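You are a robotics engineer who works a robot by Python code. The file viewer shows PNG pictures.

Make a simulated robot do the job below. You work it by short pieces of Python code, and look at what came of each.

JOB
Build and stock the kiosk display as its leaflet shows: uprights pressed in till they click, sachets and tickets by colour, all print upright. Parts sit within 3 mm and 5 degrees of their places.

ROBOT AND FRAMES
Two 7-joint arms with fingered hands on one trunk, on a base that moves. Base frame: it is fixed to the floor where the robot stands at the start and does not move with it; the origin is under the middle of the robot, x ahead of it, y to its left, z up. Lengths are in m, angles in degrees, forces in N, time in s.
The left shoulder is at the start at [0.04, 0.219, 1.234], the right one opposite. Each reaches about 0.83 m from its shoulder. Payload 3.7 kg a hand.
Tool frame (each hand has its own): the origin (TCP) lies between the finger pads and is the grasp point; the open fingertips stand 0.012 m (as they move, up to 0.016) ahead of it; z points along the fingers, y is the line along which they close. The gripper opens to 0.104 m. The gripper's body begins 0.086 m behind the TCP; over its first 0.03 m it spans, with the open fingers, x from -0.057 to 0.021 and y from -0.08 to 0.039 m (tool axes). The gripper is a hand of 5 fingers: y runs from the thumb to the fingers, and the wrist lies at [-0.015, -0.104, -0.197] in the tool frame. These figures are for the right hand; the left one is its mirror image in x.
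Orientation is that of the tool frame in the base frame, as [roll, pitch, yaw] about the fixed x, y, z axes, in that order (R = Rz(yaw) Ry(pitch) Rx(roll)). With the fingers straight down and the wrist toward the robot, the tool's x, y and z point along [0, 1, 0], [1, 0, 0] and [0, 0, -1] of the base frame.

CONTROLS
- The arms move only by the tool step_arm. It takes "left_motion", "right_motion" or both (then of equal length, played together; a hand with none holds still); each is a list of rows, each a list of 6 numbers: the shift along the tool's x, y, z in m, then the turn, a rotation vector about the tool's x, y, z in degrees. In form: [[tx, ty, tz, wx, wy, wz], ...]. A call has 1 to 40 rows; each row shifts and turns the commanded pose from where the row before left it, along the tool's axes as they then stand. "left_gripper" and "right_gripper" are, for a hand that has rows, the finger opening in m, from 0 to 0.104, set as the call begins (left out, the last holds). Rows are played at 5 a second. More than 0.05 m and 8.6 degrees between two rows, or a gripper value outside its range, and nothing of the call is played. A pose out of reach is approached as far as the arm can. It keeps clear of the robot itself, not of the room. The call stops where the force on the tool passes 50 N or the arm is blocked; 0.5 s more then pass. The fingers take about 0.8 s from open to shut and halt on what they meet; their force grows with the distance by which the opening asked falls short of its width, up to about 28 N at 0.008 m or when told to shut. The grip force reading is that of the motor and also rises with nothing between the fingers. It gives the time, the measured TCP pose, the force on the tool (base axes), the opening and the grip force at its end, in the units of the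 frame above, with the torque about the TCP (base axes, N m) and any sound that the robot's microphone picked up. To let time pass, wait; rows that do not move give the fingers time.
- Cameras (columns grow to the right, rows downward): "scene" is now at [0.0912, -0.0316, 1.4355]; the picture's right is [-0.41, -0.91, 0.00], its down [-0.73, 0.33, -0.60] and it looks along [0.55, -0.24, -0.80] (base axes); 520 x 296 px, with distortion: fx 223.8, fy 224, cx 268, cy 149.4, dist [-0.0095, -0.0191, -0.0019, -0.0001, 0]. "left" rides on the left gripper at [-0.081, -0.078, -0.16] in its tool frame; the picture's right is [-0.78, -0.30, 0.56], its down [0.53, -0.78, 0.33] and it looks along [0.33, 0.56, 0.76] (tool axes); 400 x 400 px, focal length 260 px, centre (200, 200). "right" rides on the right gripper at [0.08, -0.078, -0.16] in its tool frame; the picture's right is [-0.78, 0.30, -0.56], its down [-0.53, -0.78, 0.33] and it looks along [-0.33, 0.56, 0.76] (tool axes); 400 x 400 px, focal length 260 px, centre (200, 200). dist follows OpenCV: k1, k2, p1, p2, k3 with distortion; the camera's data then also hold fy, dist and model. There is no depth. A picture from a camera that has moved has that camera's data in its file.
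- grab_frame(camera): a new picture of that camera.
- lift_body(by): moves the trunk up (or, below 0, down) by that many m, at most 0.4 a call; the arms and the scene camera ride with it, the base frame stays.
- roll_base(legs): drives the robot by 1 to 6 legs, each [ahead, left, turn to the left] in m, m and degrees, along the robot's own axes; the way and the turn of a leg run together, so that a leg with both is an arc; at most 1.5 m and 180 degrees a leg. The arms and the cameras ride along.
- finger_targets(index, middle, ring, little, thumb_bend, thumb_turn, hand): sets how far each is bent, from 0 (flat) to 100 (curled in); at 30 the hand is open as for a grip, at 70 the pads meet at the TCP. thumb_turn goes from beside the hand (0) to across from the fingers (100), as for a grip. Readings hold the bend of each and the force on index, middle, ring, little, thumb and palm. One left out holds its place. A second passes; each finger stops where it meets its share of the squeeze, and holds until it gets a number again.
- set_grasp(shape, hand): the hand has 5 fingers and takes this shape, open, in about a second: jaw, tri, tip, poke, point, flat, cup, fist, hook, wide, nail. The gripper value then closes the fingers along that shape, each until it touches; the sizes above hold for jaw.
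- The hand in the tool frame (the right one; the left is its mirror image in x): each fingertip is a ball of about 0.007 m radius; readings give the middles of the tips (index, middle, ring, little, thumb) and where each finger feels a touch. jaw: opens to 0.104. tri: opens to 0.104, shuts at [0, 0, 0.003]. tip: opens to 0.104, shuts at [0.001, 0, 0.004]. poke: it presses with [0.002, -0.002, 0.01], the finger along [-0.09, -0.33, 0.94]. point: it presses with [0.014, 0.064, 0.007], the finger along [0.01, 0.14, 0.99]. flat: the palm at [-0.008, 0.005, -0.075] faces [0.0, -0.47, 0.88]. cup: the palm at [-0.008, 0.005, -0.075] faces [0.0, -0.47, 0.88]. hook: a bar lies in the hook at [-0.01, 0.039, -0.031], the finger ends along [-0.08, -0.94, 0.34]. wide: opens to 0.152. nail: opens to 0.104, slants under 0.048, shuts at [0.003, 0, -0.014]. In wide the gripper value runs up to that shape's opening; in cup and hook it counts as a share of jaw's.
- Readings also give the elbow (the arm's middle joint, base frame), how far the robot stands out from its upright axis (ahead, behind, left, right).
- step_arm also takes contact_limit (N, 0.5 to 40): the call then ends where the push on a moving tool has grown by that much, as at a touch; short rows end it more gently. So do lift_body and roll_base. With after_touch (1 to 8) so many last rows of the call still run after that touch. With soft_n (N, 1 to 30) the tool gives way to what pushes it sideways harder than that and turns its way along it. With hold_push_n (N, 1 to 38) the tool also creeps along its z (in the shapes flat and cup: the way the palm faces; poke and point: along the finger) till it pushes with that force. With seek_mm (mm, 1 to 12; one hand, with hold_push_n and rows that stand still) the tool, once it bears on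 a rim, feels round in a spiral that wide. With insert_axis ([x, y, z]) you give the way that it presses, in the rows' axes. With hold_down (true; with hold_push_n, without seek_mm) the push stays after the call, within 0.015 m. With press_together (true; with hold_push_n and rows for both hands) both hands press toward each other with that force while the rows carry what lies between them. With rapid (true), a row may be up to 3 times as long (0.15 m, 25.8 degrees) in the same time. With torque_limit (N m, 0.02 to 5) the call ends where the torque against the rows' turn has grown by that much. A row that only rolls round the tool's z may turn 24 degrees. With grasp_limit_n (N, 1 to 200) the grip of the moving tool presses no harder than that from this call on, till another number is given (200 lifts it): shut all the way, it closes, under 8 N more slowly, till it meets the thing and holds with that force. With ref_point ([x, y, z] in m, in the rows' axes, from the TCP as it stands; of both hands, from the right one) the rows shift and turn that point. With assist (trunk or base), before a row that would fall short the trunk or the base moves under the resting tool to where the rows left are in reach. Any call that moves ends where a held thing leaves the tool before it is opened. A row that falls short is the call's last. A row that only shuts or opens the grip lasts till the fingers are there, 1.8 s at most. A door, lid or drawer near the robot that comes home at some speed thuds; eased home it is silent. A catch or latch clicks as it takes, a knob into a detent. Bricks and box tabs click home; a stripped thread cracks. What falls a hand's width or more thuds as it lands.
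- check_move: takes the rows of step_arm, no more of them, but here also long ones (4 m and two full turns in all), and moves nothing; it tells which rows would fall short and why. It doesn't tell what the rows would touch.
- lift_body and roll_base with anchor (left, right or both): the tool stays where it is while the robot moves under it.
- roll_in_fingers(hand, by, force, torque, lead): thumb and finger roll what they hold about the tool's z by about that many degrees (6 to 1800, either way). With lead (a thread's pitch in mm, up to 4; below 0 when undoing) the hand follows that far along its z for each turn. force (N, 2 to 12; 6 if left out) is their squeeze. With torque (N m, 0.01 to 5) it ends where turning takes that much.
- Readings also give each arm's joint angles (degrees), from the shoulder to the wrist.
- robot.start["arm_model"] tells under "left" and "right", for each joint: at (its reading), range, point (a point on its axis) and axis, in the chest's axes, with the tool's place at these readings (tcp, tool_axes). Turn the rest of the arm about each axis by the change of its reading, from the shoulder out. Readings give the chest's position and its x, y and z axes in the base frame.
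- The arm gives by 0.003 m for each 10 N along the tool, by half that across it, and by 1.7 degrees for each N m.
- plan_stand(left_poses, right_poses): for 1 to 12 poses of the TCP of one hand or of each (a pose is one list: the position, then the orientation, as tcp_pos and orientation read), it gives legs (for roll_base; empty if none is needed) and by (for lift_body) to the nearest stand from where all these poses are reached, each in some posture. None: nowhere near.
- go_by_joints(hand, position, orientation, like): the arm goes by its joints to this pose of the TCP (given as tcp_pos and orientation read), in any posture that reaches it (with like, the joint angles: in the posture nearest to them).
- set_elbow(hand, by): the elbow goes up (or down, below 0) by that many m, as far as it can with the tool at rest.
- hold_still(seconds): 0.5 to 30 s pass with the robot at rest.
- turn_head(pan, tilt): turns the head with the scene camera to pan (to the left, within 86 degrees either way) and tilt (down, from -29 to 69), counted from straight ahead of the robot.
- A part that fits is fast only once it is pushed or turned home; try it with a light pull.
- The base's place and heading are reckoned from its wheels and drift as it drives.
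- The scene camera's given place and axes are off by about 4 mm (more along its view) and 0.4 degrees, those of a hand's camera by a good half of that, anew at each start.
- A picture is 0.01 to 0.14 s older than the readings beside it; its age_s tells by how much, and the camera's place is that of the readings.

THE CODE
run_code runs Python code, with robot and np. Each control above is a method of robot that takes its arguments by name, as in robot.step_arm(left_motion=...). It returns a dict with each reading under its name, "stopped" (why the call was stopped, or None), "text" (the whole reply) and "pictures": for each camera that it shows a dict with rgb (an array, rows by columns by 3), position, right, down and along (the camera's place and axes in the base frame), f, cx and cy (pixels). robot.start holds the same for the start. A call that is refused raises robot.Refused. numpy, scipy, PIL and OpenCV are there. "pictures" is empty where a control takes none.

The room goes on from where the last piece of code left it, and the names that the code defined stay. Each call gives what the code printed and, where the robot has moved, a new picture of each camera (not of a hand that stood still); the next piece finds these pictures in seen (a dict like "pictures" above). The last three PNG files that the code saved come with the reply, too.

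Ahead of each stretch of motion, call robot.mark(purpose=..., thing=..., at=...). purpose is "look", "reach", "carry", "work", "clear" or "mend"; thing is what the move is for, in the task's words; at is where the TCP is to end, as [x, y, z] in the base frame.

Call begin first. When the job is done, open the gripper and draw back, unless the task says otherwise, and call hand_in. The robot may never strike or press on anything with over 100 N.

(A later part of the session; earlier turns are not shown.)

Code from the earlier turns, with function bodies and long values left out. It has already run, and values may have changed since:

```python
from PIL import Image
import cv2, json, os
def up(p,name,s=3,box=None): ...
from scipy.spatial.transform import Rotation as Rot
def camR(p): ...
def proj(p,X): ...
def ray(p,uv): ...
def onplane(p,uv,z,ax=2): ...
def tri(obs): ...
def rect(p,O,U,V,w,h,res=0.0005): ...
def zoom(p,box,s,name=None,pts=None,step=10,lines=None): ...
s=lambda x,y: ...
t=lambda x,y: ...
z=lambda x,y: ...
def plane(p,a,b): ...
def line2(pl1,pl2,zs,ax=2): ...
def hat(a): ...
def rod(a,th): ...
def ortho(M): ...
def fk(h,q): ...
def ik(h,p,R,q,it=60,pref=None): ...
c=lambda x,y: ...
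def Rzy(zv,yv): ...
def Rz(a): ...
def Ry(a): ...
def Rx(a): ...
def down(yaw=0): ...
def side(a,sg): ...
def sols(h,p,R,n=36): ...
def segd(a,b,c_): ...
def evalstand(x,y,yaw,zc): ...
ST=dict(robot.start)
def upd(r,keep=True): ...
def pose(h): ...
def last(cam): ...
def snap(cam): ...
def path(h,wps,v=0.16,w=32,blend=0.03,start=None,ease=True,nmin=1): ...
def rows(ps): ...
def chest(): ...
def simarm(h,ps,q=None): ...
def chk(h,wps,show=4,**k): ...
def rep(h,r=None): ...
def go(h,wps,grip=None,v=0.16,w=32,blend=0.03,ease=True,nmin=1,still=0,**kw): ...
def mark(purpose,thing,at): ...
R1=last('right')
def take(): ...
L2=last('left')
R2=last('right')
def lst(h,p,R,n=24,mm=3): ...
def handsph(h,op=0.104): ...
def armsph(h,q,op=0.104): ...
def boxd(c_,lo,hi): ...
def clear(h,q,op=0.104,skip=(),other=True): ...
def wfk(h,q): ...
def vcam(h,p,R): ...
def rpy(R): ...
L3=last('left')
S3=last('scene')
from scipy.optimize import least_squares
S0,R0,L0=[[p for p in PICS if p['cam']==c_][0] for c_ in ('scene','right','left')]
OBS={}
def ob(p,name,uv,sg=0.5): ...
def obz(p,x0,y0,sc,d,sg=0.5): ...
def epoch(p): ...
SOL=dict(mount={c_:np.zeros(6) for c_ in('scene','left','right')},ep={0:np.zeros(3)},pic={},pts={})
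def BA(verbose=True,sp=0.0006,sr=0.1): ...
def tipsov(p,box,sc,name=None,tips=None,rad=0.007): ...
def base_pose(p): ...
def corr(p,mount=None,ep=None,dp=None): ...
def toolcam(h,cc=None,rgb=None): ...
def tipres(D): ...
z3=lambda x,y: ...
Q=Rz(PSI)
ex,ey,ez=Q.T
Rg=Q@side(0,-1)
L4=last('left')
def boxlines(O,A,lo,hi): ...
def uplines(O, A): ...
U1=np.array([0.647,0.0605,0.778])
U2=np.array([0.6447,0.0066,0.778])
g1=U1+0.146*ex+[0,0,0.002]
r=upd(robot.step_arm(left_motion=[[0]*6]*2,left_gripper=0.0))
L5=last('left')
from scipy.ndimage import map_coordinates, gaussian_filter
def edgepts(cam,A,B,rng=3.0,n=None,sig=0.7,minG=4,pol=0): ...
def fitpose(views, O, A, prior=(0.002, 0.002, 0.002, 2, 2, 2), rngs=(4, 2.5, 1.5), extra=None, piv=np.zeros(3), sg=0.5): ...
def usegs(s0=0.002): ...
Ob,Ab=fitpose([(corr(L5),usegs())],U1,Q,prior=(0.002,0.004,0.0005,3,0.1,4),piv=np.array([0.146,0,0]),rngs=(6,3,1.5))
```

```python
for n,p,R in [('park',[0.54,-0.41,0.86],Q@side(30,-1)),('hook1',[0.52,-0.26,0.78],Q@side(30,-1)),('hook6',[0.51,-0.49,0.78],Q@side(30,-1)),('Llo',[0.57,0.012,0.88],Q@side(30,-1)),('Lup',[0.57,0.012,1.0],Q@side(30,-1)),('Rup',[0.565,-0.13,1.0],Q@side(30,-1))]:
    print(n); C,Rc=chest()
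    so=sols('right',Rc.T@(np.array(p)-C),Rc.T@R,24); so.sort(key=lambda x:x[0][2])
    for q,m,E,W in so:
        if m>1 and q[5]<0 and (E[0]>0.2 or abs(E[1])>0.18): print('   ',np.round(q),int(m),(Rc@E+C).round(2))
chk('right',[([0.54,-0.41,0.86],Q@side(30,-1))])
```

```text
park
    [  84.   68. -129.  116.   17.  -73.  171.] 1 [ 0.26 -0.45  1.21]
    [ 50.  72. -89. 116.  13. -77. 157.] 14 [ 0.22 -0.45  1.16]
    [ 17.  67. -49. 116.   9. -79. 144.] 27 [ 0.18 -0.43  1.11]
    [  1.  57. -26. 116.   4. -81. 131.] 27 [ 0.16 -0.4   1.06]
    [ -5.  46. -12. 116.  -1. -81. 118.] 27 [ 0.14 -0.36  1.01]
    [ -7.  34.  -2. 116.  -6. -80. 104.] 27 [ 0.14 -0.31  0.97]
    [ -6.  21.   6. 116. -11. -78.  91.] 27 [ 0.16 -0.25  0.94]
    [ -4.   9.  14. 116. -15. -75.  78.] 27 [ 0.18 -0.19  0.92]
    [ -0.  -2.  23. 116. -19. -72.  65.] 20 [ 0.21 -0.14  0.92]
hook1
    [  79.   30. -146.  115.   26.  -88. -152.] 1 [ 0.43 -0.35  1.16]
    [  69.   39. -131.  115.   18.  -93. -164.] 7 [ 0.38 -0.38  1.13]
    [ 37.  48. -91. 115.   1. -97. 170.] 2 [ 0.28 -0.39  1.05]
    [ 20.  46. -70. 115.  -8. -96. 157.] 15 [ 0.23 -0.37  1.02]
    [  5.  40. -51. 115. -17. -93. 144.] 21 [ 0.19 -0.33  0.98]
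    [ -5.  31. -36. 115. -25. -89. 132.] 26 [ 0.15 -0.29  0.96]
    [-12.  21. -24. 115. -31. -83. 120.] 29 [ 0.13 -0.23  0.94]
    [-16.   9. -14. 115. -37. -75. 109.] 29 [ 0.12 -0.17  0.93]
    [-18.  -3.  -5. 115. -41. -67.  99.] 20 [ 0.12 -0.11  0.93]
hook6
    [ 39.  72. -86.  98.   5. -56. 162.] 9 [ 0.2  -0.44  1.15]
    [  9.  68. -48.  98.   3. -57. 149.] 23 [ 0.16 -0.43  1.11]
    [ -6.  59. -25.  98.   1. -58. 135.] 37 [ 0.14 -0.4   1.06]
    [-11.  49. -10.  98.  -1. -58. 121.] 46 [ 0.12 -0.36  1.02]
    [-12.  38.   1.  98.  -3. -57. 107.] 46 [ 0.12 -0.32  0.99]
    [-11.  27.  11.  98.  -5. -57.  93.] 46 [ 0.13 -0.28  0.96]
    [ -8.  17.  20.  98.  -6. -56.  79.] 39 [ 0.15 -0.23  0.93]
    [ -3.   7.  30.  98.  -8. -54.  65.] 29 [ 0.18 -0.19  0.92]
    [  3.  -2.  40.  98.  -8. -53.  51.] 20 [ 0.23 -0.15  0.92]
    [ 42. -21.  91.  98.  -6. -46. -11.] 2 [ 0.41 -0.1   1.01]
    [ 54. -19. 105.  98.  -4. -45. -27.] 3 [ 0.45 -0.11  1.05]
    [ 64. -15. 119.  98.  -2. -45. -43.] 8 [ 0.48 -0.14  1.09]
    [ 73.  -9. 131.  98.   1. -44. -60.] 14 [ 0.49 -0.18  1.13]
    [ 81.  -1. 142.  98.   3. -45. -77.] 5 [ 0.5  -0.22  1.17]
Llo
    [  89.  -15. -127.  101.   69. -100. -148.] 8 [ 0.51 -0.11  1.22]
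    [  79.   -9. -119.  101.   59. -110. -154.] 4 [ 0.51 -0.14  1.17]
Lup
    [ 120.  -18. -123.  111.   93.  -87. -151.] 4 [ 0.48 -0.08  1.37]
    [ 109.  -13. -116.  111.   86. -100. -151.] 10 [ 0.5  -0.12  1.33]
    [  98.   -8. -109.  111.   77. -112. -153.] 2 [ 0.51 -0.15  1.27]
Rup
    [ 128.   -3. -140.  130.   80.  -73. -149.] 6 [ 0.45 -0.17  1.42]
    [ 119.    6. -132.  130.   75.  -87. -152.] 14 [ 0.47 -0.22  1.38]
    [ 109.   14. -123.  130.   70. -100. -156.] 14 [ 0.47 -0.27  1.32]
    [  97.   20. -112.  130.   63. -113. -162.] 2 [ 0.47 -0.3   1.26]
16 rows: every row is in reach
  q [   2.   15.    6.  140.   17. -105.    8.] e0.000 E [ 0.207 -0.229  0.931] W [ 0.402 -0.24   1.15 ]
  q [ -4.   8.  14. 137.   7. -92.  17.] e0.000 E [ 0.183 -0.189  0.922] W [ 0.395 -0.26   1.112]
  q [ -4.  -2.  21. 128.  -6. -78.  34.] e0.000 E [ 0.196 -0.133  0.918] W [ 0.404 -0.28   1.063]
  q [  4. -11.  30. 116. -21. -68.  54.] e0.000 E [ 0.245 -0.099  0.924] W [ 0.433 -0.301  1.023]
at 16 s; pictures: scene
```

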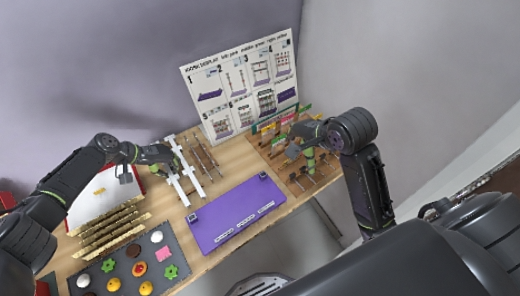

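```python
def lst(h,p,R,n=24,mm=1):
    C,Rc=chest(); so=sols(h,Rc.T@(np.array(p)-C),Rc.T@R,n); so.sort(key=lambda x:x[0][2])
    for q,m,E,W in so:
        if m>mm and q[5]<0 and (E[0]>0.2 or abs(E[1])>0.18): print('   ',np.round(q),int(m),(Rc@E+C).round(2),clear(h,q,0.04,skip=('table','tray'),other=False))
for n,p,R in [('park',[0.50,-0.34,0.86],Q@side(12,1)),('hook1',[0.49,-0.26,0.778],Q@side(12,1)),('hook3',[0.49,-0.352,0.778],Q@side(12,1)),('Llo',[0.545,0.012,0.89],Q@side(12,1)),('Rlo',[0.545,-0.13,0.89],Q@side(12,1)),('hook6 down',[0.53,-0.49,0.785],Q@Rx(-20)@down()),('Lup down',[0.595,0.012,1.02],Q@Rx(-20)@down())]:
    print(n); lst('right',p,R)
chk('right',[([0.50,-0.34,0.86],Q@side(12,1))])
```

```text
park
    [ 105.   69. -145.   94.  148.  -44. -123.] 1 [ 0.25 -0.45  1.25] (-0.086, 'post:32')
    [  76.   76. -107.   94.  130.  -52. -112.] 33 [ 0.22 -0.46  1.21] (-0.11, 'post:32')
    [  35.   74.  -57.   94.  116.  -61. -104.] 47 [ 0.19 -0.45  1.16] (-0.103, 'post:32')
    [  14.   66.  -27.   94.  105.  -72. -100.] 43 [ 0.18 -0.43  1.11] (-0.085, 'post:32')
    [  8.  56. -10.  94.  94. -83. -98.] 32 [ 0.18 -0.4   1.06] (-0.062, 'post:25')
    [  6.  46.   2.  94.  84. -94. -98.] 20 [ 0.19 -0.37  1.02] (-0.036, 'post:25')
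    [   8.   35.   11.   94.   74. -105. -101.] 9 [ 0.21 -0.33  0.98] (-0.011, 'post:26')
    [  80.  -10.  111.   94.  -73. -106.  167.] 5 [ 0.5  -0.18  1.17] (0.06, 'rwall:21')
    [ 89.  -5. 123.  94. -84. -95. 164.] 7 [ 0.51 -0.2   1.22] (0.059, 'rwall:21')
    [ 97.   2. 134.  94. -93. -84. 164.] 8 [ 0.5  -0.23  1.26] (0.059, 'rwall:21')
    [ 104.   10.  144.   94. -104.  -73.  166.] 2 [ 0.48 -0.27  1.29] (0.059, 'rwall:21')
hook1
    [  76.   64. -125.   97.  136.  -29. -116.] 21 [ 0.27 -0.44  1.19] (-0.061, 'post:32')
    [  51.   68.  -92.   97.  117.  -38. -103.] 46 [ 0.24 -0.44  1.15] (-0.097, 'post:32')
    [ 25.  65. -57.  97. 103. -49. -97.] 46 [ 0.2  -0.43  1.1 ] (-0.084, 'post:32')
    [  9.  57. -33.  97.  92. -61. -95.] 46 [ 0.18 -0.4   1.06] (-0.058, 'post:32')
    [  2.  47. -17.  97.  83. -72. -96.] 42 [ 0.17 -0.37  1.02] (-0.023, 'post:32')
    [ -1.  37.  -5.  97.  74. -84. -98.] 31 [ 0.17 -0.33  0.98] (0.009, 'post:26')
    [  -1.   26.    6.   97.   65.  -95. -102.] 20 [ 0.18 -0.28  0.95] (0.038, 'post:26')
    [   1.   15.   15.   97.   54. -105. -108.] 10 [ 0.2  -0.23  0.93] (0.068, 'post:27')
    [   5.    5.   25.   97.   42. -113. -117.] 1 [ 0.23 -0.18  0.92] (0.089, 'post:22')
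    [ 72. -20. 119.  97. -62. -98. 165.] 3 [ 0.49 -0.12  1.13] (0.09, 'post:22')
    [ 81. -13. 132.  97. -71. -87. 161.] 9 [ 0.51 -0.15  1.17] (0.09, 'post:22')
    [ 88.  -5. 144.  97. -80. -76. 158.] 3 [ 0.51 -0.19  1.21] (0.09, 'post:22')
hook3
    [  80.   66. -131.   82.  154.  -42. -136.] 10 [ 0.27 -0.45  1.2 ] (-0.066, 'post:32')
    [  58.   70.  -98.   82.  134.  -48. -124.] 29 [ 0.24 -0.45  1.16] (-0.1, 'post:32')
    [  32.   68.  -63.   82.  119.  -56. -117.] 45 [ 0.21 -0.44  1.12] (-0.092, 'post:32')
    [  15.   62.  -36.   82.  106.  -66. -112.] 49 [ 0.19 -0.42  1.08] (-0.077, 'post:25')
    [   7.   53.  -17.   82.   94.  -76. -110.] 39 [ 0.18 -0.39  1.04] (-0.056, 'post:25')
    [   5.   44.   -4.   82.   83.  -86. -111.] 29 [ 0.18 -0.36  1.01] (-0.036, 'post:26')
    [   5.   34.    8.   82.   72.  -96. -113.] 19 [ 0.2  -0.33  0.98] (-0.019, 'post:26')
    [   8.   25.   18.   82.   60. -105. -117.] 9 [ 0.22 -0.29  0.96] (0.006, 'post:26')
    [  12.   17.   28.   82.   47. -113. -124.] 1 [ 0.25 -0.25  0.94] (0.034, 'post:26')
    [  68.   -5.  113.   82.  -64. -102.  169.] 3 [ 0.48 -0.2   1.11] (0.047, 'rwall:21')
    [ 76.  -1. 125.  82. -75. -93. 165.] 6 [ 0.49 -0.22  1.15] (0.047, 'rwall:21')
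    [ 84.   5. 136.  82. -86. -83. 164.] 8 [ 0.49 -0.25  1.18] (0.047, 'rwall:21')
Llo
    [ 109.   12. -145.  116.  -16.   -7.   91.] 1 [ 0.48 -0.26  1.32] (0.152, 'post:30')
    [ 101.   22. -134.  116.   55.  -13.   13.] 12 [ 0.46 -0.31  1.28] (0.122, 'post:31')
    [  90.   29. -121.  116.   67.  -24.   -7.] 25 [ 0.44 -0.34  1.23] (0.094, 'post:31')
    [  77.   34. -105.  116.   68.  -37.  -17.] 27 [ 0.42 -0.36  1.17] (0.073, 'post:31')
    [ 62.  35. -88. 116.  67. -49. -25.] 27 [ 0.39 -0.36  1.11] (0.06, 'post:31')
    [ 48.  33. -71. 116.  63. -61. -32.] 27 [ 0.36 -0.34  1.05] (0.046, 'post:32')
    [ 35.  28. -56. 116.  59. -72. -39.] 27 [ 0.33 -0.31  1.  ] (0.051, 'post:32')
    [ 24.  20. -43. 116.  53. -83. -46.] 27 [ 0.31 -0.26  0.97] (0.085, 'post:32')
    [ 17.  10. -33. 116.  46. -93. -55.] 21 [ 0.29 -0.21  0.94] (0.137, 'post:32')
    [  11.   -1.  -24.  116.   38. -102.  -64.] 12 [ 0.27 -0.15  0.93] (0.199, 'post:32')
Rlo
    [ 103.   47. -137.  114.  120.  -18.  -71.] 9 [ 0.36 -0.41  1.27] (0.018, 'post:31')
    [  87.   54. -117.  114.  102.  -31.  -60.] 29 [ 0.33 -0.42  1.22] (-0.005, 'post:31')
    [ 66.  57. -91. 114.  93. -44. -57.] 29 [ 0.31 -0.43  1.16] (-0.029, 'post:32')
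    [ 45.  54. -64. 114.  85. -57. -58.] 29 [ 0.28 -0.41  1.1 ] (-0.052, 'post:32')
    [ 30.  47. -43. 114.  79. -70. -60.] 29 [ 0.27 -0.39  1.05] (-0.04, 'post:32')
    [ 20.  37. -28. 114.  72. -82. -63.] 29 [ 0.26 -0.34  1.  ] (0.002, 'post:32')
    [ 15.  26. -16. 114.  65. -94. -68.] 20 [ 0.25 -0.29  0.96] (0.054, 'post:32')
    [  12.   14.   -7.  114.   56. -106.  -74.] 9 [ 0.26 -0.23  0.94] (0.113, 'post:32')
hook6 down
    [  83.   70. -135.   91.    4.  -25.   80.] 12 [ 0.25 -0.45  1.21] (-0.089, 'post:32')
    [ 52.  74. -94.  91.  16. -27.  54.] 52 [ 0.21 -0.45  1.17] (-0.105, 'post:32')
    [ 18.  71. -51.  91.  25. -31.  33.] 52 [ 0.18 -0.44  1.13] (-0.093, 'post:32')
    [  2.  63. -25.  91.  30. -36.  15.] 52 [ 0.16 -0.42  1.08] (-0.071, 'post:32')
    [ -4.  53.  -9.  91.  32. -42.  -0.] 52 [ 0.15 -0.39  1.04] (-0.055, 'post:26')
    [ -5.  43.   2.  91.  31. -48. -14.] 52 [ 0.15 -0.35  1.  ] (-0.033, 'post:26')
    [ -3.  32.  12.  91.  29. -53. -26.] 52 [ 0.16 -0.31  0.97] (-0.009, 'post:26')
    [  0.  23.  21.  91.  26. -58. -38.] 45 [ 0.19 -0.27  0.95] (0.01, 'post:27')
    [  5.  13.  31.  91.  21. -63. -50.] 36 [ 0.22 -0.23  0.93] (0.02, 'rwall:9')
    [ 11.   5.  41.  91.  16. -66. -61.] 27 [ 0.26 -0.2   0.93] (0.021, 'rwall:9')
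    [ 19.  -2.  51.  91.  11. -69. -73.] 20 [ 0.3  -0.17  0.94] (0.021, 'rwall:9')
    [ 27.  -8.  63.  91.   5. -70. -85.] 15 [ 0.35 -0.15  0.96] (0.021, 'rwall:9')
    [ 37. -11.  76.  91.  -2. -71. -96.] 11 [ 0.39 -0.14  0.99] (0.021, 'rwall:9')
    [  48.  -13.   89.   91.   -8.  -70. -108.] 10 [ 0.43 -0.14  1.02] (0.021, 'rwall:9')
    [  58.  -12.  102.   91.  -14.  -68. -120.] 11 [ 0.46 -0.16  1.06] (0.021, 'rwall:9')
    [  68.   -9.  115.   91.  -19.  -65. -131.] 14 [ 0.48 -0.18  1.11] (0.021, 'rwall:9')
    [  77.   -3.  126.   91.  -24.  -61. -143.] 19 [ 0.49 -0.21  1.15] (0.02, 'rwall:9')
    [  85.    4.  137.   91.  -28.  -56. -155.] 9 [ 0.49 -0.24  1.19] (0.02, 'rwall:9')
Lup down
    [ 140.  -18. -133.  114.   86.  -51.  108.] 5 [ 0.42 -0.08  1.45] (0.238, 'post:30')
    [ 131.  -10. -127.  114.   79.  -64.  106.] 12 [ 0.45 -0.12  1.43] (0.216, 'post:30')
    [ 120.   -3. -119.  114.   73.  -77.  102.] 19 [ 0.47 -0.17  1.39] (0.198, 'post:30')
    [ 109.    2. -110.  114.   66.  -89.   98.] 24 [ 0.49 -0.2   1.33] (0.185, 'post:30')
    [  97.    5. -101.  114.   58. -100.   92.] 14 [ 0.5  -0.22  1.27] (0.177, 'post:30')
    [  85.    6.  -91.  114.   48. -111.   84.] 4 [ 0.5  -0.22  1.21] (0.173, 'post:30')
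19 rows: every row is in reach
  q [   2.   15.    6.  140.   17. -105.    8.] e0.000 E [ 0.207 -0.229  0.931] W [ 0.402 -0.24   1.15 ]
  q [ -4.  24.  16. 131.  44. -91. -19.] e0.000 E [ 0.163 -0.271  0.948] W [ 0.398 -0.31   1.119]
  q [ -3.  35.  16. 113.  70. -88. -60.] e0.000 E [ 0.159 -0.323  0.979] W [ 0.424 -0.391  1.085]
  q [  7.  42.   5.  94.  81. -98. -99.] e0.000 E [ 0.193 -0.359  1.006] W [ 0.47  -0.443  1.056]
at 16 s; pictures: scene
```

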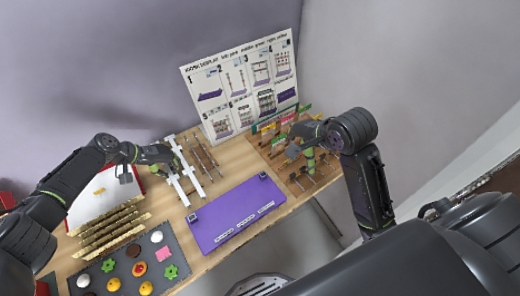

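```python
tp,tR=pose('left'); HO=tR.T@(Ob-tp); HA=tR.T@Ab; print(HO,'\n',HA)
Aup=np.array([ez,ey,-ex]).T      # upright standing: along, across, thickness
def tcp_for(O,A,HO,HA):
    R=A@HA.T; return np.array(O)-R@HO,R
sR=SOL['pts']['sR'].copy()
pH,RH=tcp_for(sR+[0,0,0.025],Aup,HO,HA); print(pH,rpy(RH))
wl=[(tp+[-0.008,0,0.05],tR),([0.72,0.03,0.93],Q@side(35,-1)),([0.63,-0.10,0.99],Q@side(75,-1)),(pH,RH)]
chk('left',wl,show=8,v=0.13,w=26)
wr=[([0.53,-0.325,0.85],down(18))]
chk('right',wr,v=0.1)
ps=path('left',wl,v=0.13,w=26)
for p,R in ps[::3]: print((p+R@HO).round(3),(p+R@(HO+HA[:,0]*0.3)).round(3))
```

```text
[-0.1449  0.0007  0.0024] 
 [[ 0.9997 -0.0248  0.0001]
 [-0.0248 -0.9996 -0.0141]
 [ 0.0005  0.0141 -0.9999]]
[ 0.5847 -0.1865  0.9744] [-88.88328962420205, -88.58052607518222, -92.50873798969795]
23 rows: every row is in reach
  q [ 61.  16. -78.  36. 109. -55. -77.] e0.000 E [0.576 0.293 1.087] W [0.812 0.158 0.978]
  q [ 64.  23. -80.  52. 106. -54. -66.] e0.000 E [0.581 0.331 1.106] W [0.803 0.157 1.021]
  q [ 69.  35. -89.  82.  86. -39. -42.] e0.000 E [0.578 0.391 1.137] W [0.729 0.15  1.066]
  q [ 70.  40. -91. 103.  50. -38. -12.] e0.000 E [0.571 0.418 1.148] W [0.65  0.141 1.093]
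  q [ 61.  33. -87. 117.  10. -56.   4.] e0.000 E [0.567 0.384 1.103] W [0.549 0.091 1.091]
  q [ 57.  21. -91. 118. -12. -70.   5.] e0.000 E [0.563 0.325 1.069] W [0.483 0.042 1.071]
  q [ 54.   8. -98. 109. -29. -77.   3.] e0.000 E [0.547 0.255 1.045] W [ 0.429 -0.015  1.037]
  q [  50.   -5. -104.   93.  -40.  -80.    4.] e0.000 E [0.515 0.185 1.03 ] W [ 0.39  -0.078  0.992]
9 rows: every row is in reach
  q [   2.   15.    6.  140.   17. -105.    8.] e0.000 E [ 0.207 -0.229  0.931] W [ 0.402 -0.24   1.15 ]
  q [ -1.  18.  11. 134.  26. -96.  -1.] e0.000 E [ 0.185 -0.242  0.935] W [ 0.408 -0.276  1.122]
  q [ -3.  23.  14. 120.  41. -85. -20.] e0.000 E [ 0.169 -0.268  0.946] W [ 0.423 -0.337  1.075]
  q [ -2.  27.  14. 110.  49. -81. -32.] e0.000 E [ 0.171 -0.284  0.953] W [ 0.435 -0.372  1.047]
[0.648 0.059 0.778] [0.948 0.055 0.778]
[0.641 0.059 0.819] [0.941 0.055 0.822]
[0.619 0.049 0.833] [0.91  0.045 0.906]
[0.605 0.038 0.841] [0.867 0.035 0.989]
[0.597 0.001 0.841] [0.81  0.    1.052]
[ 0.593 -0.05   0.841] [ 0.742 -0.048  1.101]
[ 0.594 -0.103  0.846] [ 0.671 -0.099  1.136]
[ 0.589 -0.166  0.833] [ 0.605 -0.165  1.132]
at 16 s; pictures: scene
```

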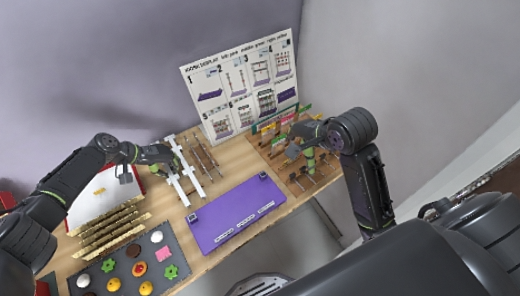

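```python
def go2(wl,wr,kl={},kr={},**kw):
    a=rows(path('left',wl,**kl));b=rows(path('right',wr,**kr)); n=max(len(a),len(b))
    a+=[[0.]*6]*(n-len(a));b+=[[0.]*6]*(n-len(b))
    r=upd(robot.step_arm(left_motion=a,right_motion=b,**kw)); rep('left',r);rep('right'); return r
mark('carry','first upright',pH)
go2(wl,wr,dict(v=0.13,w=26),dict(v=0.08,w=20))
```

```text
left t 21.7 stop: None p [0.5844, -0.1877, 0.9715] o [-81.3, -88.9, -100.0] F [-0.6, 0.2, -0.6] M [-0.04, -0.01, 0.01] w 0.0078 g 27.8 ff [16.4, 7.6, 2.6, 0.0, 26.5, 0.0] 
   q [46.4, -4.4, -100.4, 93.5, -43.8, -77.6, 1.0] E [0.5029, 0.1914, 1.0183]
   >> left joints allow a turn about the tool's z of: [70.0, -50.0]
   >> right joints allow a turn about the tool's z of: [80.0, -180.0]
right t 21.7 stop: None p [0.5291, -0.3233, 0.8474] o [179.9, -0.2, 107.9] F [1.0, -0.4, 0.5] M [-0.01, 0.03, -0.01] w 0.104 g 0.1 ff [0.0, 0.0, 0.1, 0.0, 0.1, 0.1] 
   q [-2.4, 26.5, 14.0, 110.9, 48.4, -80.9, -31.3] E [0.168, -0.2837, 0.9493]
at 22 s; pictures: scene, right, left
```

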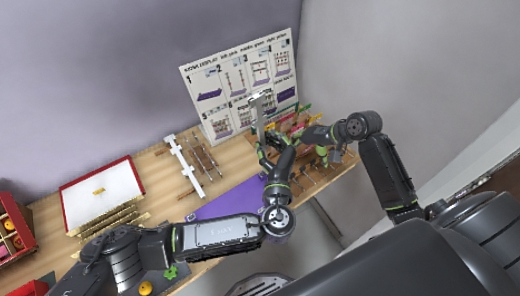

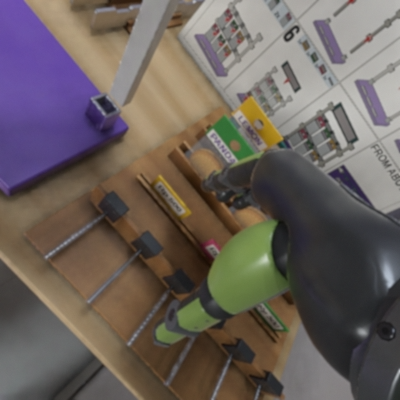

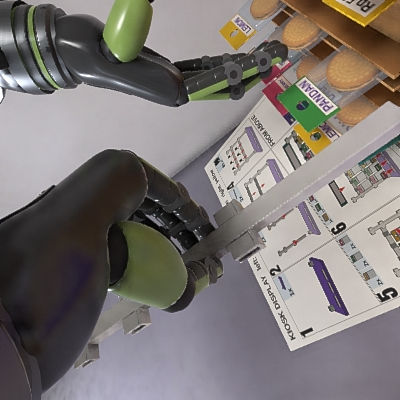

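```python
take();L6=last('left');R6=last('right');S6=last('scene')
tp,tR=pose('left'); O6=tp+tR@HO;A6=tR@HA
print(ST['left_fingertips'],ST['left_bend'])
zoom(corr(L6),(60,90,400,380),4,'a.png',lines=uplines(O6,A6))
zoom(corr(R6),(70,0,200,150),8,'b.png',lines=uplines(O6,A6))
zoom(corr(S6),(230,75,300,185),10,'c.png',lines=uplines(O6,A6))
```

```text
[[-0.0063, 0.0113, 0.0035], [0.0107, 0.0096, 0.003], [0.0279, 0.0093, 0.0003], [0.0424, 0.0068, -0.0117], [-0.0007, -0.014, 0.0023]] [67.0, 68.0, 69.0, 71.0, 64.0, 100.0]
at 22 s; pictures: a.png, b.png, c.png
```

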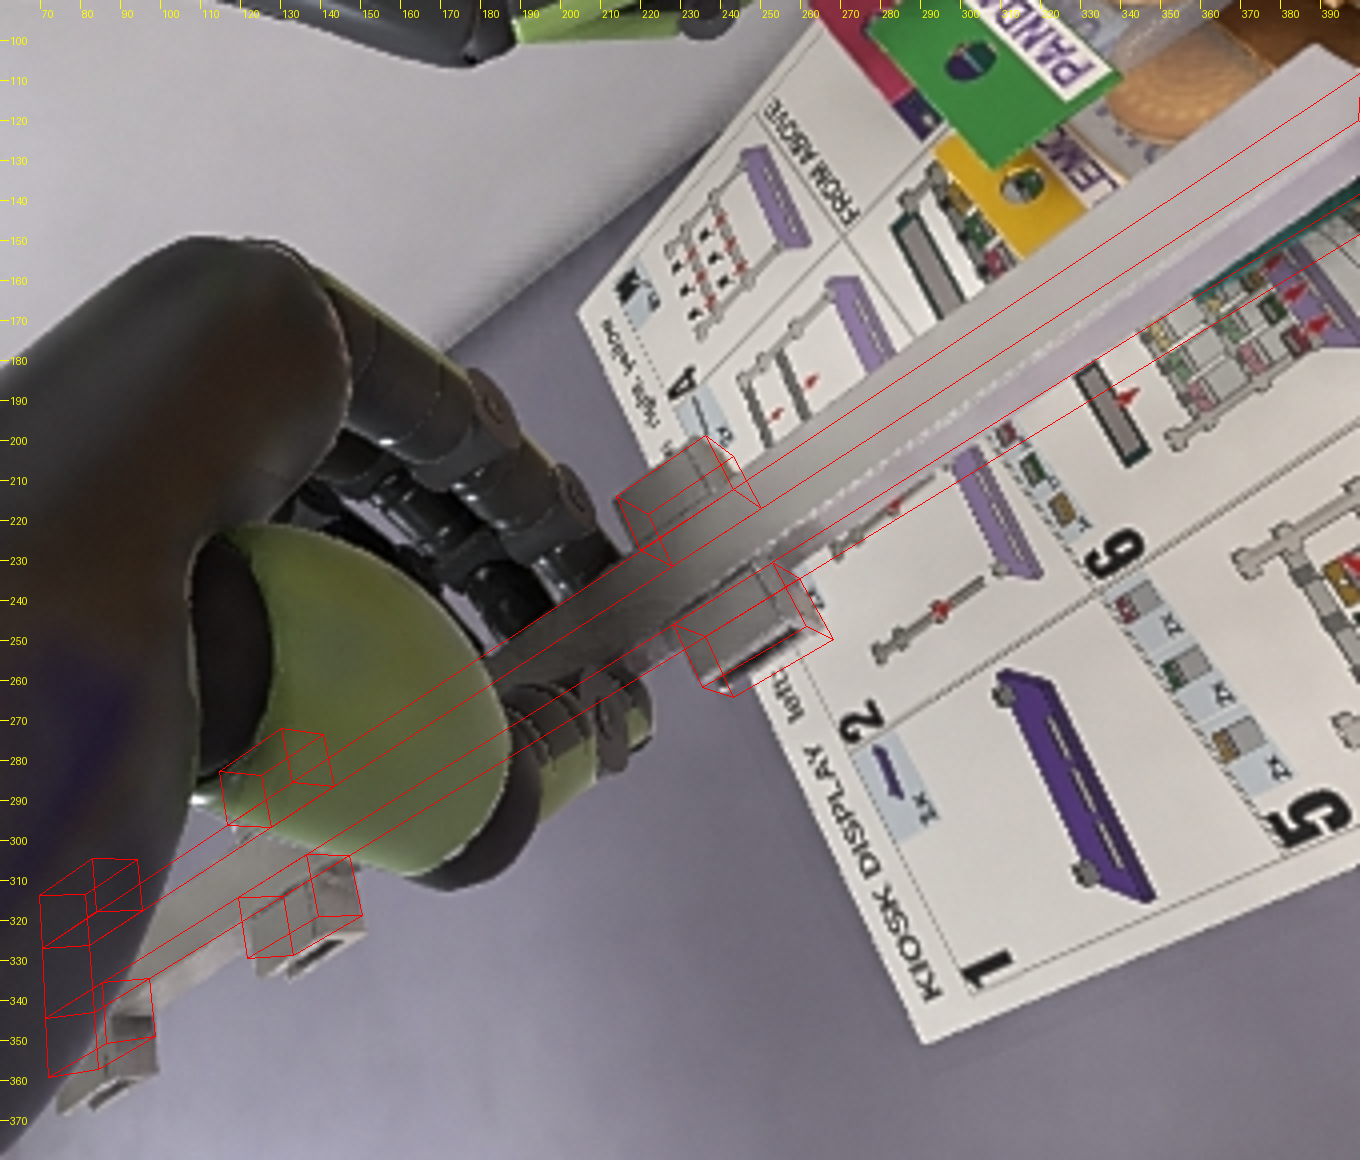

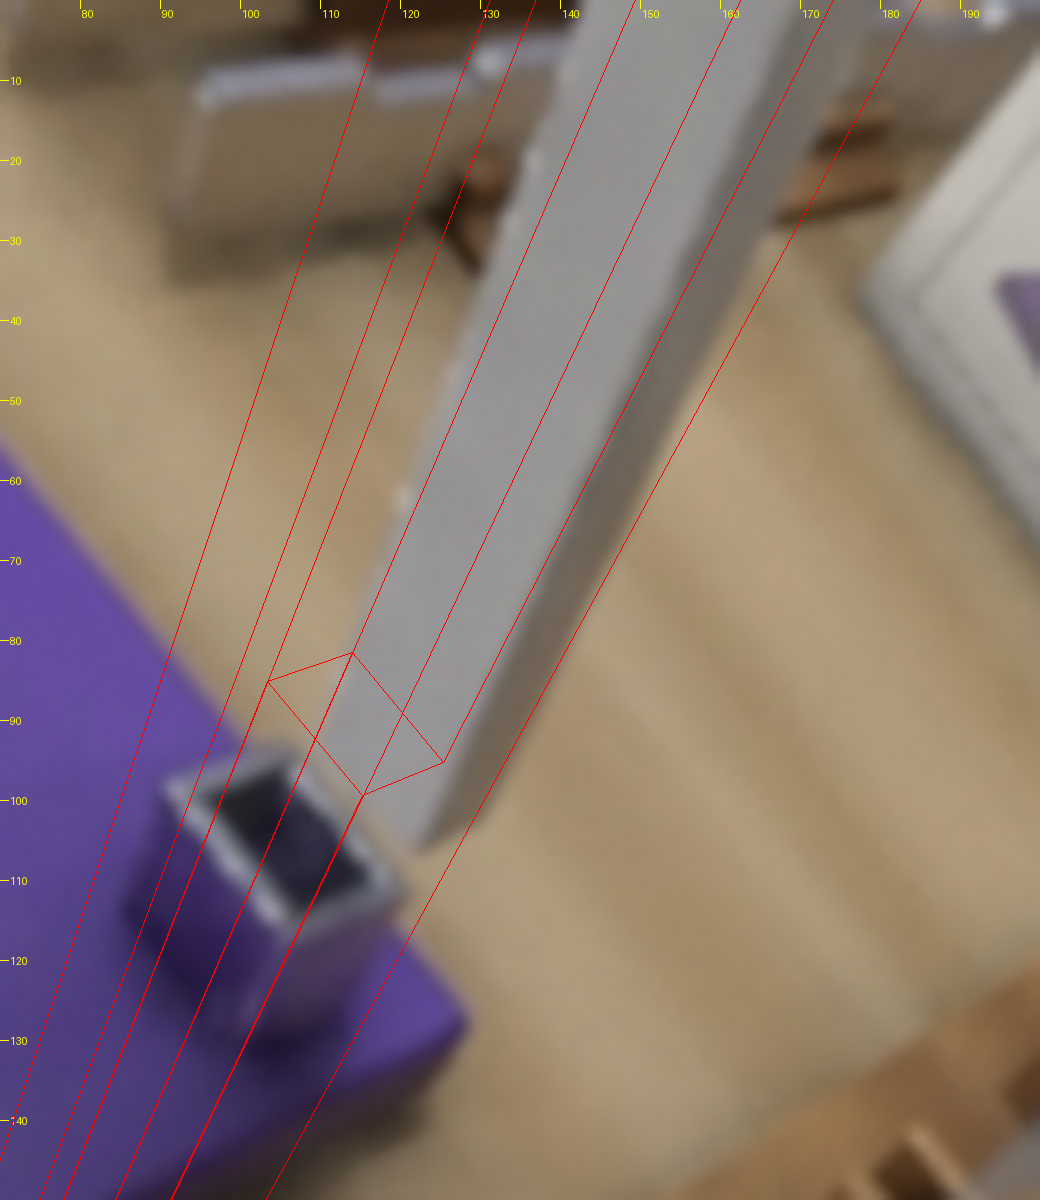

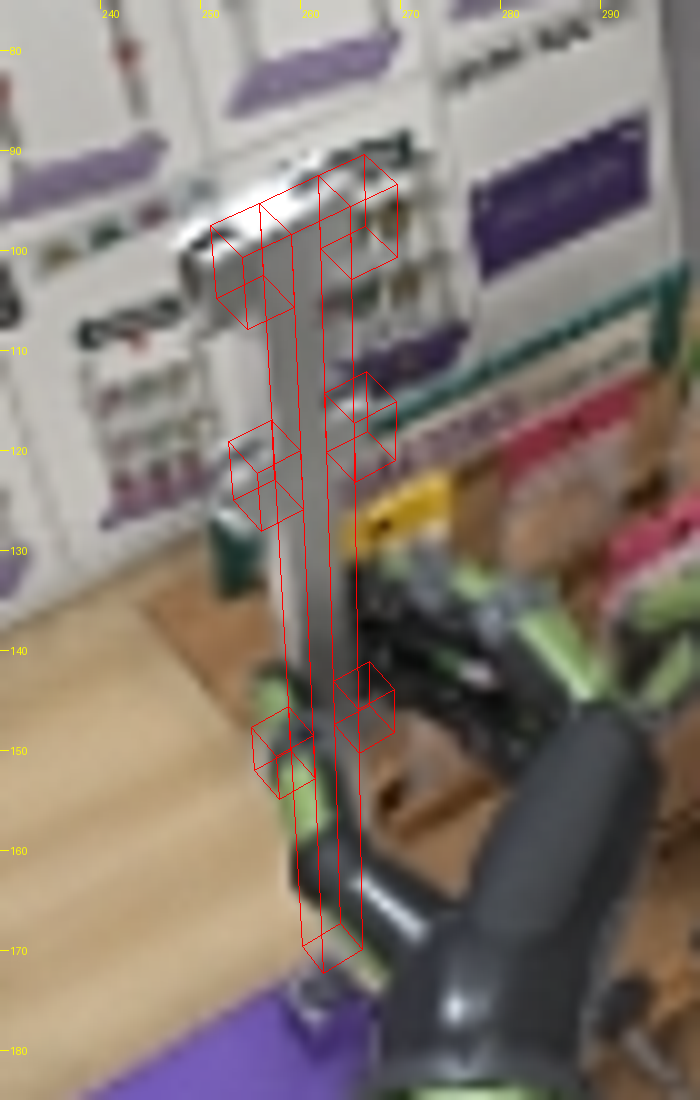

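```python
obz(R6,70,0,8,{'sR':(285,841),'sRFL':(163,785),'sRFR':(290,940),'sRBR':(407,890),'sRBL':(283,745),'b1n':(207,90),'lfBL':(858,292)})
obz(R2,0,0,4,{'sRFL':(320,790),'sRFR':(395,815),'sRBR':(417,755),'sRBL':(341,730)})
obz(L6,60,90,4,{'lfTL':(925,1044),'lfTR':(577,312)})
obz(L3,0,0,5,{'lfTR':(52,35)}); ob(S0,'lfTR',s(912,88),0.6); ob(S0,'lfTL',s(261,205),0.6); ob(R0,'lfTR',t(1165,82),0.6); ob(L2,'lfTL',(122.5,41),0.8)
for n in ('lfBL',): 
    for i in OBS[n]: OBS[n][i]=OBS[n][i][:2]+(1.2,)
BA(['lfT','lfB'],sp=0.0006,sr=0.08)
TL,TR,BL=[SOL['pts'][k] for k in ('lfTL','lfTR','lfBL')]
LU=(TR-TL)/np.linalg.norm(TR-TL); LV=BL-TL; LV-=LU*(LV@LU); LV/=np.linalg.norm(LV); print(np.linalg.norm(TR-TL),np.linalg.norm(BL-TL),LU,LV)
def patch(cam,X,U,V,half,res):
    n=int(round(half/res)); a=np.arange(-n,n+1)*res
    P_=X+a[None,:,None]*U+a[:,None,None]*V
    if ((X-cam['position'])@cam['along'])<0.05: return None,None
    uv=proj(cam,P_).astype(np.float32); H,W=cam['rgb'].shape[:2]
    if uv.min()<1 or uv[...,0].max()>W-1 or uv[...,1].max()>H-1: return None,None
    J=np.array([uv[n,n+1]-uv[n,n],uv[n+1,n]-uv[n,n]]); sv=np.linalg.svd(J)[1]
    return cv2.remap(cam['rgb'].astype(np.float32),uv[...,0]-.5,uv[...,1]-.5,cv2.INTER_CUBIC),sv
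def match(cref,cam,X,U,V,half=0.016,res=0.0005,sr=0.006,thr=0.85):
    a,sa=patch(cref,X,U,V,half,res); b,sb=patch(cam,X,U,V,half+sr,res)
    if a is None or b is None: return None
    sig=0.7/min(sa[1],sb[1]); 
    if sig*res>0.004: return None
    a=cv2.GaussianBlur(a,(0,0),sig);b=cv2.GaussianBlur(b,(0,0),sig)
    a=a.mean(2);b=b.mean(2)
    if a.std()<6: return None
    m=cv2.matchTemplate(b,a,cv2.TM_CCOEFF_NORMED); i,j=np.unravel_index(m.argmax(),m.shape)
    if m[i,j]<thr or min(i,j)==0 or max(i,j)==m.shape[0]-1: return None
    di=0.5*(m[i-1,j]-m[i+1,j])/(m[i-1,j]-2*m[i,j]+m[i+1,j]);dj=0.5*(m[i,j-1]-m[i,j+1])/(m[i,j-1]-2*m[i,j]+m[i,j+1])
    c0=(m.shape[0]-1)/2
    return proj(cam,X+(j+dj-c0)*res*U+(i+di-c0)*res*V)
tex=rect(corr(L6),TL,LU,LV,0.43,0.31,0.0005)
Image.fromarray(tex).save('a.png')
```

```text
rms 2.7633307060140933
scene [ 1.4 -0.1  1. ] [ 0.24 -0.36 -0.38] sd [3.1 3.  2.5] [0.22 0.23 0.19]
left [0.3 1.6 1.2] [-0.32  0.07 -0.14] sd [0.7 0.8 0.9] [0.13 0.14 0.14]
right [ 1.2  2.6 -2.8] [-0.18  0.29 -0.23] sd [0.8 0.9 1.2] [0.17 0.17 0.13]
ep {0: array([0.0023, 0.0005, 0.0031])}
lfBL [ 0.8137 -0.1152  0.7668] [1.4 1.1 1.6] {13: (0.0, -0.7), 8: (-1.0, 0.9), 2: (-1.2, -0.4), 11: (0.2, 0.7), 0: (0.0, 0.3), 1: (-0.1, 0.2), 4: (-0.4, -0.1), 7: (-0.4, -0.3), 16: (-0.5, -0.4), 21: (0.8, 2.4)}
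lfTL [ 0.9082 -0.1204  1.0505] [2.8 0.8 1. ] {22: (0.0, -0.1), 0: (0.4, 0.4), 8: (-0.4, 0.0)}
lfTR [ 0.8898 -0.5378  1.0504] [2.5 2.4 1.4] {22: (0.1, 0.1), 13: (0.1, -0.1), 0: (-0.1, 0.0), 1: (0.2, 0.1)}
0.4177487859498065 0.2990860982928252 [-0.044  -0.999  -0.0001] [-0.3159  0.0141 -0.9487]
at 22 s; pictures: a.png
```

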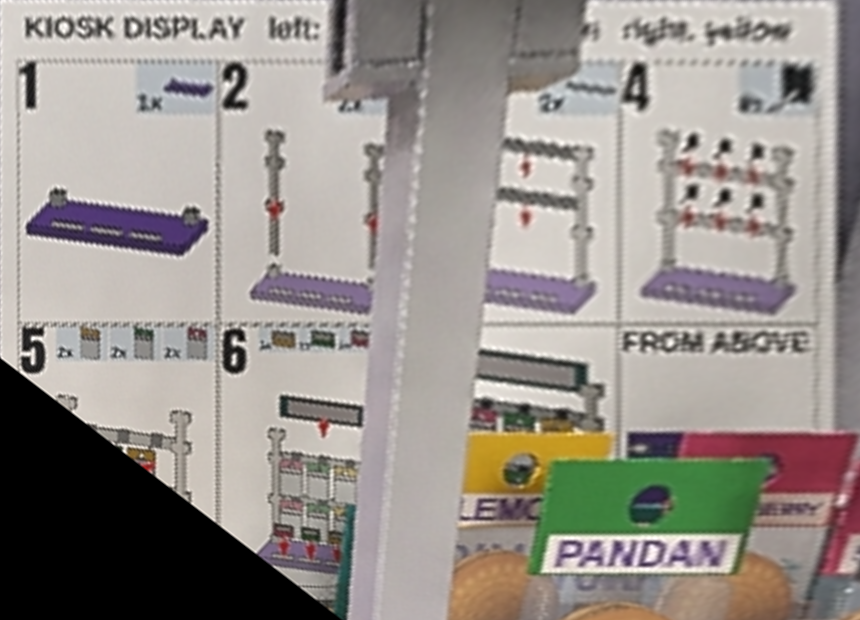

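```python
OBS['b2n'][R6['id']]=OBS['b1n'].pop(R6['id'])
LFP={'lf_K':(0.03,0.014,L6),'lf_1':(0.018,0.044,L6),'lf_1x':(0.082,0.05,L6),'lf_2':(0.118,0.044,L6),'lf_b1':(0.03,0.105,L6),'lf_b2':(0.092,0.115,L6),'lf_b3':(0.136,0.14,L6),'lf_6':(0.116,0.176,L6),'lf_5':(0.02,0.176,L2),
 'lf_4':(0.318,0.044,L6),'lf_hk':(0.39,0.045,L6),'lf_c4':(0.355,0.08,L6),'lf_b4':(0.332,0.143,L6),'lf_b5':(0.388,0.147,L6),'lf_3c':(0.285,0.082,L6),'lf_h6':(0.152,0.204,L6),'lf_s5':(0.04,0.225,L2),'lf_s6':(0.085,0.215,L2),'lf_b6':(0.03,0.275,L2),'lf_b7':(0.083,0.275,L2),'lf_7':(0.29,0.185,L6),'lf_b8':(0.14,0.27,L2)}
for n,(a,b,ref) in LFP.items():
    X=TL+a*LU+b*LV; ob(ref,n,proj(corr(ref),X),0.35); LFP[n]=(X,ref)
def addleaf(pics):
    for p in pics:
        k=0
        for n,(X,ref) in LFP.items():
            if p is ref: continue
            X=SOL['pts'].get(n,X)
            d=ray(corr(ref),OBS[n][ref['id']][:2]); N=np.cross(LU,LV); X=corr(ref)['position']+d*((X-corr(ref)['position'])@N)/(d@N)
            uv=match(corr(ref),corr(p),X,LU,LV)
            if uv is not None: ob(p,n,uv,0.35);k+=1
        print(p['id'],p['cam'],k,end='; ')
addleaf([S0,R0,L0,R1,S3,R2,L2,L3,L4,L5,L6,R6])
for n in LFP: SOL['pts'][n]=LFP[n][0]
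BA(['sR','sL','lf_','u2'],sp=0.0006,sr=0.08)
```

```text
0 scene 20; 1 right 7; 2 left 6; 4 right 14; 11 scene 22; 7 right 14; 8 left 6; 13 left 20; 16 left 8; 19 left 7; 22 left 0; 21 right 7; rms 0.44524029038378143
scene [ 0.4 -1.1  1.3] [ 0.31 -0.46 -0.36] sd [2.4 2.6 1.8] [0.18 0.17 0.12]
left [-0.   1.4  1.1] [-0.33  0.02 -0.12] sd [0.5 0.5 0.7] [0.08 0.09 0.09]
right [ 0.2  2.  -1.5] [-0.01  0.02 -0.13] sd [0.6 0.7 0.9] [0.12 0.11 0.08]
ep {0: array([0.0014, 0.001 , 0.0026])}
u2R [ 0.6445 -0.0005  0.7837] [0.5 0.7 0.8] {13: (-0.0, -0.1), 8: (0.3, -0.0), 2: (-0.5, 0.2), 11: (-0.0, -0.4), 16: (-0.0, 0.1)}
u2L [0.645  0.0142 0.784 ] [0.5 0.7 0.8] {13: (0.2, 0.5), 8: (-0.2, 0.0), 2: (0.4, 0.6), 11: (-0.6, 0.2), 16: (-0.3, -0.6)}
u2cRf [ 0.7707 -0.018   0.7833] [0.6 0.7 0.9] {13: (0.3, -0.1), 8: (-0.3, 0.2), 2: (0.2, -0.2), 16: (-0.2, -0.0)}
u2cRn [ 0.7509 -0.0169  0.7835] [0.6 0.7 0.9] {13: (-0.0, -0.1), 8: (0.1, 0.2), 2: (0.1, 0.6), 16: (-0.4, 0.1)}
u2cLn [0.7524 0.0216 0.7814] [0.6 0.7 1. ] {13: (-0.3, -0.2), 8: (0.1, -0.7), 2: (-0.3, 0.2), 16: (0.4, 0.1)}
u2cLf [0.7719 0.0216 0.7832] [0.7 0.7 1. ] {13: (0.0, 0.0), 8: (0.3, 0.4), 2: (-0.1, -0.7), 16: (0.0, 0.1)}
u2dRf [ 0.8813 -0.0219  0.7829] [1.2 0.8 1.2] {13: (0.1, -0.0), 8: (-0.1, 0.1), 2: (-0.0, -0.3)}
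u2dLf [0.8816 0.0174 0.7827] [1.2 0.8 1.3] {13: (-0.6, 0.3), 8: (0.2, 0.1), 2: (0.4, 0.5)}
sL [0.5967 0.0649 0.8021] [1.8 1.6 3.7] {2: (0.0, -0.0), 11: (0.1, 0.3), 0: (-0.1, -0.2)}
sR [ 0.587  -0.1837  0.8042] [0.8 0.6 1.1] {2: (-0.3, 0.7), 11: (-0.1, 0.1), 0: (-0.3, -1.2), 1: (0.1, 0.1), 4: (0.4, 0.4), 7: (0.3, 0.2), 21: (0.1, -0.2)}
sRFL [ 0.5767 -0.1733  0.8062] [1.2 0.8 1.7] {21: (-0.8, 0.2), 7: (0.7, -0.7)}
sRFR [ 0.5762 -0.1948  0.8061] [1.1 0.7 1.6] {21: (-0.3, 0.1), 7: (0.3, -0.3)}
sRBR [ 0.5972 -0.195   0.8036] [1.3 0.8 1.8] {21: (0.7, -0.1), 7: (-0.7, 0.5)}
sRBL [ 0.5977 -0.1727  0.8025] [1.1 0.7 1.5] {21: (0.1, -0.0), 7: (-0.1, 0.1)}
lf_K [ 0.9007 -0.1502  1.0366] [1.5 0.7 0.9] {22: (-0.1, -0.1), 0: (-0.2, -0.1), 11: (-0.1, 0.2)}
lf_1 [ 0.892  -0.1376  1.0082] [1.2 0.5 0.8] {22: (0.0, 0.1), 0: (-0.0, -0.1), 11: (0.0, -0.1), 8: (0.1, -0.0)}
lf_1x [ 0.8876 -0.2013  1.0026] [1.1 0.7 0.7] {22: (0.0, 0.1), 0: (0.1, -0.1), 11: (0.0, -0.0), 13: (0.0, -0.0)}
lf_2 [ 0.8881 -0.2374  1.0084] [1.1 0.8 0.7] {22: (-0.0, 0.0), 0: (0.0, -0.0), 11: (0.0, -0.0), 13: (0.0, -0.0)}
lf_b1 [ 0.8729 -0.1489  0.9508] [0.8 0.5 0.7] {22: (-0.1, 0.1), 0: (0.0, 0.1), 11: (-0.0, 0.1), 8: (0.1, -0.0), 13: (0.0, 0.1)}
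lf_b2 [ 0.8676 -0.2107  0.9411] [0.9 0.6 0.7] {22: (0.1, 0.0), 0: (0.0, -0.0), 11: (0.0, -0.1), 8: (-0.0, -0.0), 13: (0.1, -0.1)}
lf_b3 [ 0.8581 -0.2545  0.9174] [0.9 0.7 0.7] {22: (0.0, -0.0), 0: (0.0, 0.0), 4: (-0.0, -0.0), 11: (0.1, -0.1), 8: (-0.0, 0.0), 13: (-0.0, -0.0)}
lf_6 [ 0.8478 -0.234   0.8831] [0.7 0.6 0.6] {22: (0.1, -0.0), 0: (0.0, -0.1), 4: (0.0, 0.1), 11: (0.0, -0.1), 7: (-0.1, 0.1), 8: (-0.1, 0.0), 13: (-0.1, -0.2), 16: (0.0, 0.0), 19: (-0.1, -0.0), 21: (-0.0, 0.0)}
lf_5 [ 0.8516 -0.1377  0.8836] [0.7 0.6 0.7] {8: (-0.1, 0.0), 0: (0.2, 0.1), 2: (0.1, 0.0), 11: (-0.1, -0.0), 13: (0.1, 0.0), 16: (-0.1, -0.0)}
lf_4 [ 0.8803 -0.4379  1.0085] [1.3 1.1 0.8] {22: (-0.0, -0.1), 0: (0.0, -0.1), 4: (0.0, 0.0), 11: (-0.1, -0.0), 7: (-0.1, 0.0), 13: (-0.2, -0.0)}
lf_hk [ 0.8773 -0.5099  1.0075] [1.4 1.3 0.8] {22: (0.1, 0.0), 0: (-0.0, 0.0), 1: (0.1, 0.0), 11: (-0.1, -0.0), 7: (-0.1, 0.1), 13: (-0.2, -0.0)}
lf_c4 [ 0.8679 -0.4748  0.9745] [1.3 1.2 0.8] {22: (-0.0, -0.0), 0: (-0.0, 0.0), 1: (0.1, -0.0), 4: (0.0, 0.0), 11: (-0.1, 0.0), 7: (-0.0, 0.0), 13: (0.0, 0.0)}
lf_b4 [ 0.8497 -0.4517  0.9147] [1.2 1.1 0.8] {22: (-0.1, -0.1), 0: (-0.0, -0.0), 1: (0.0, -0.1), 4: (0.0, -0.0), 11: (0.0, 0.0), 7: (-0.0, 0.1), 13: (-0.0, 0.1)}
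lf_b5 [ 0.8464 -0.5078  0.911 ] [1.2 1.3 0.8] {22: (-0.1, 0.1), 0: (-0.1, 0.1), 1: (0.1, -0.0), 4: (0.1, 0.1), 11: (-0.0, 0.0), 7: (0.0, 0.1), 13: (0.1, 0.1)}
lf_3c [ 0.8703 -0.4046  0.9728] [1.2 1.  0.7] {22: (-0.1, 0.1), 0: (0.0, 0.1), 4: (0.1, 0.1), 11: (-0.0, 0.0), 7: (-0.1, -0.1), 13: (0.1, 0.0)}
lf_h6 [ 0.8377 -0.27    0.8566] [0.7 0.6 0.6] {22: (-0.0, -0.1), 0: (-0.2, -0.0), 4: (-0.0, -0.2), 11: (0.0, -0.0), 7: (-0.0, -0.0), 8: (0.0, -0.0), 13: (0.0, -0.1), 16: (0.0, 0.1), 19: (0.0, 0.0), 21: (0.0, -0.0)}
lf_s5 [ 0.8356 -0.1573  0.8365] [0.6 0.6 0.7] {8: (0.0, -0.1), 2: (0.1, -0.1), 4: (0.0, -0.2), 11: (0.0, -0.0), 7: (-0.1, -0.1), 13: (0.1, 0.0), 16: (0.1, 0.0), 19: (0.1, -0.0)}
lf_s6 [ 0.8369 -0.2024  0.8459] [0.7 0.6 0.6] {8: (-0.0, -0.0), 2: (-0.0, -0.1), 4: (0.1, -0.1), 11: (0.0, -0.0), 7: (0.1, -0.1), 13: (0.1, -0.0), 16: (0.1, 0.0), 19: (0.1, -0.0), 21: (0.0, -0.0)}
lf_b6 [ 0.8204 -0.1469  0.7883] [0.6 0.6 0.7] {8: (0.2, -0.2), 0: (0.0, 0.0), 2: (0.1, -0.3), 4: (-0.1, -0.0), 11: (0.1, -0.0), 7: (-0.2, 0.0), 13: (0.1, -0.0), 16: (-0.1, 0.1), 19: (-0.0, -0.0), 21: (-0.2, -0.2)}
lf_b7 [ 0.8183 -0.1997  0.7881] [0.7 0.6 0.7] {8: (-0.1, 0.0), 0: (-0.0, 0.1), 1: (0.0, 0.1), 2: (-0.2, -0.0), 4: (-0.1, 0.0), 11: (-0.0, 0.0), 7: (-0.0, 0.2), 13: (0.0, -0.1), 16: (-0.2, -0.0), 19: (-0.0, -0.0), 21: (-0.1, 0.1)}
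lf_7 [ 0.8383 -0.4084  0.8746] [1.1 0.9 0.7] {22: (0.1, 0.1), 0: (0.2, 0.1), 1: (0.1, 0.0), 4: (0.0, 0.0), 11: (0.1, 0.1), 7: (-0.0, 0.0), 13: (0.1, -0.0), 21: (0.1, -0.1)}
lf_b8 [ 0.8173 -0.2571  0.7926] [0.7 0.7 0.7] {8: (0.0, 0.1), 0: (0.1, 0.1), 1: (0.0, -0.0), 2: (-0.1, 0.0), 4: (-0.1, -0.1), 11: (0.0, 0.2), 7: (-0.2, 0.0), 13: (0.1, -0.1), 16: (-0.0, 0.1), 19: (-0.1, -0.1), 21: (0.3, 0.2)}
at 22 s; pictures: none, as the robot has not moved
```

```python
w_,t_=0.0075,0.006
segR=[((0.003,w_,t_),(0.06,w_,t_)),((0.003,-w_,t_),(0.06,-w_,t_)),((0.003,-w_,-t_),(0.06,-w_,-t_)),((0,-0.006,t_),(0,0.006,t_)),((0,-w_,-0.004),(0,-w_,0.004))]
segL=usegs(0.01)+[((0,-0.006,t_),(0,0.003,t_)),((0.24,w_,-t_),(0.275,w_,-t_)),((0.219,0.0195,-t_+.0005),(0.234,0.0195,-t_+.0005))]
A0=A6@Rz(2.5); piv=np.array([0.145,0,0]); O0=O6+A6@piv-A0@piv
Oc,Ac=fitpose([(corr(R6),segR),(corr(L6),segL)],O0,A0,prior=(0.003,0.003,0.003,5,3,3),piv=piv,rngs=(6,4,2.5,1.5))
print('foot',Oc,'tilt',np.degrees(Rot.from_matrix(Ac@Aup.T).as_rotvec()))
def rimsegs(a,b,zz=0): return [((-a,-b*.8,zz),(-a,b*.8,zz)),((a,-b*.8,zz),(a,b*.8,zz)),((-a*.8,-b,zz),(a*.8,-b,zz)),((-a*.8,b,zz),(a*.8,b,zz))]
Os,As=fitpose([(corr(p),rimsegs(0.0068,0.0085)) for p in (R6,R2,L0)],SOL['pts']['sR'],Q,prior=(0.002,0.002,0.002,.1,.1,1),rngs=(2,1.5))
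print(Os)
SL=boxlines(Os,As,(-0.0068,-0.0085,0),(0.0068,0.0085,0))+boxlines(Os,As,(-0.0098,-0.0115,-0.025),(0.0098,0.0115,0))
zoom(corr(L6),(60,90,400,380),4,'a.png',lines=uplines(Oc,Ac))
zoom(corr(R6),(70,0,200,150),8,'b.png',lines=uplines(Oc,Ac)[:12]+SL)
a=zoom(corr(S6),(230,75,300,185),10,lines=uplines(Oc,Ac)); b=zoom(corr(L0),(365,150,400,205),20,lines=SL)
Image.fromarray(np.hstack([a,b])).save('c.png')
```

```text
fit mm [ 0.7 -0.4  0.5] deg [ 5.27 -0.03  0.34] sd [0.3 0.3 0.7] [0.84 0.38 0.18] rms 0.53 n 92
foot [ 0.5867 -0.1932  0.8276] tilt [-3.1742  0.0722  5.3535]
fit mm [-0.6 -0.  -0.2] deg [-0.    0.    0.02] sd [0.4 0.2 0.6] [0.1  0.1  0.95] rms 0.25 n 19
[ 0.5865 -0.1836  0.8041]
at 22 s; pictures: a.png, b.png, c.png
```

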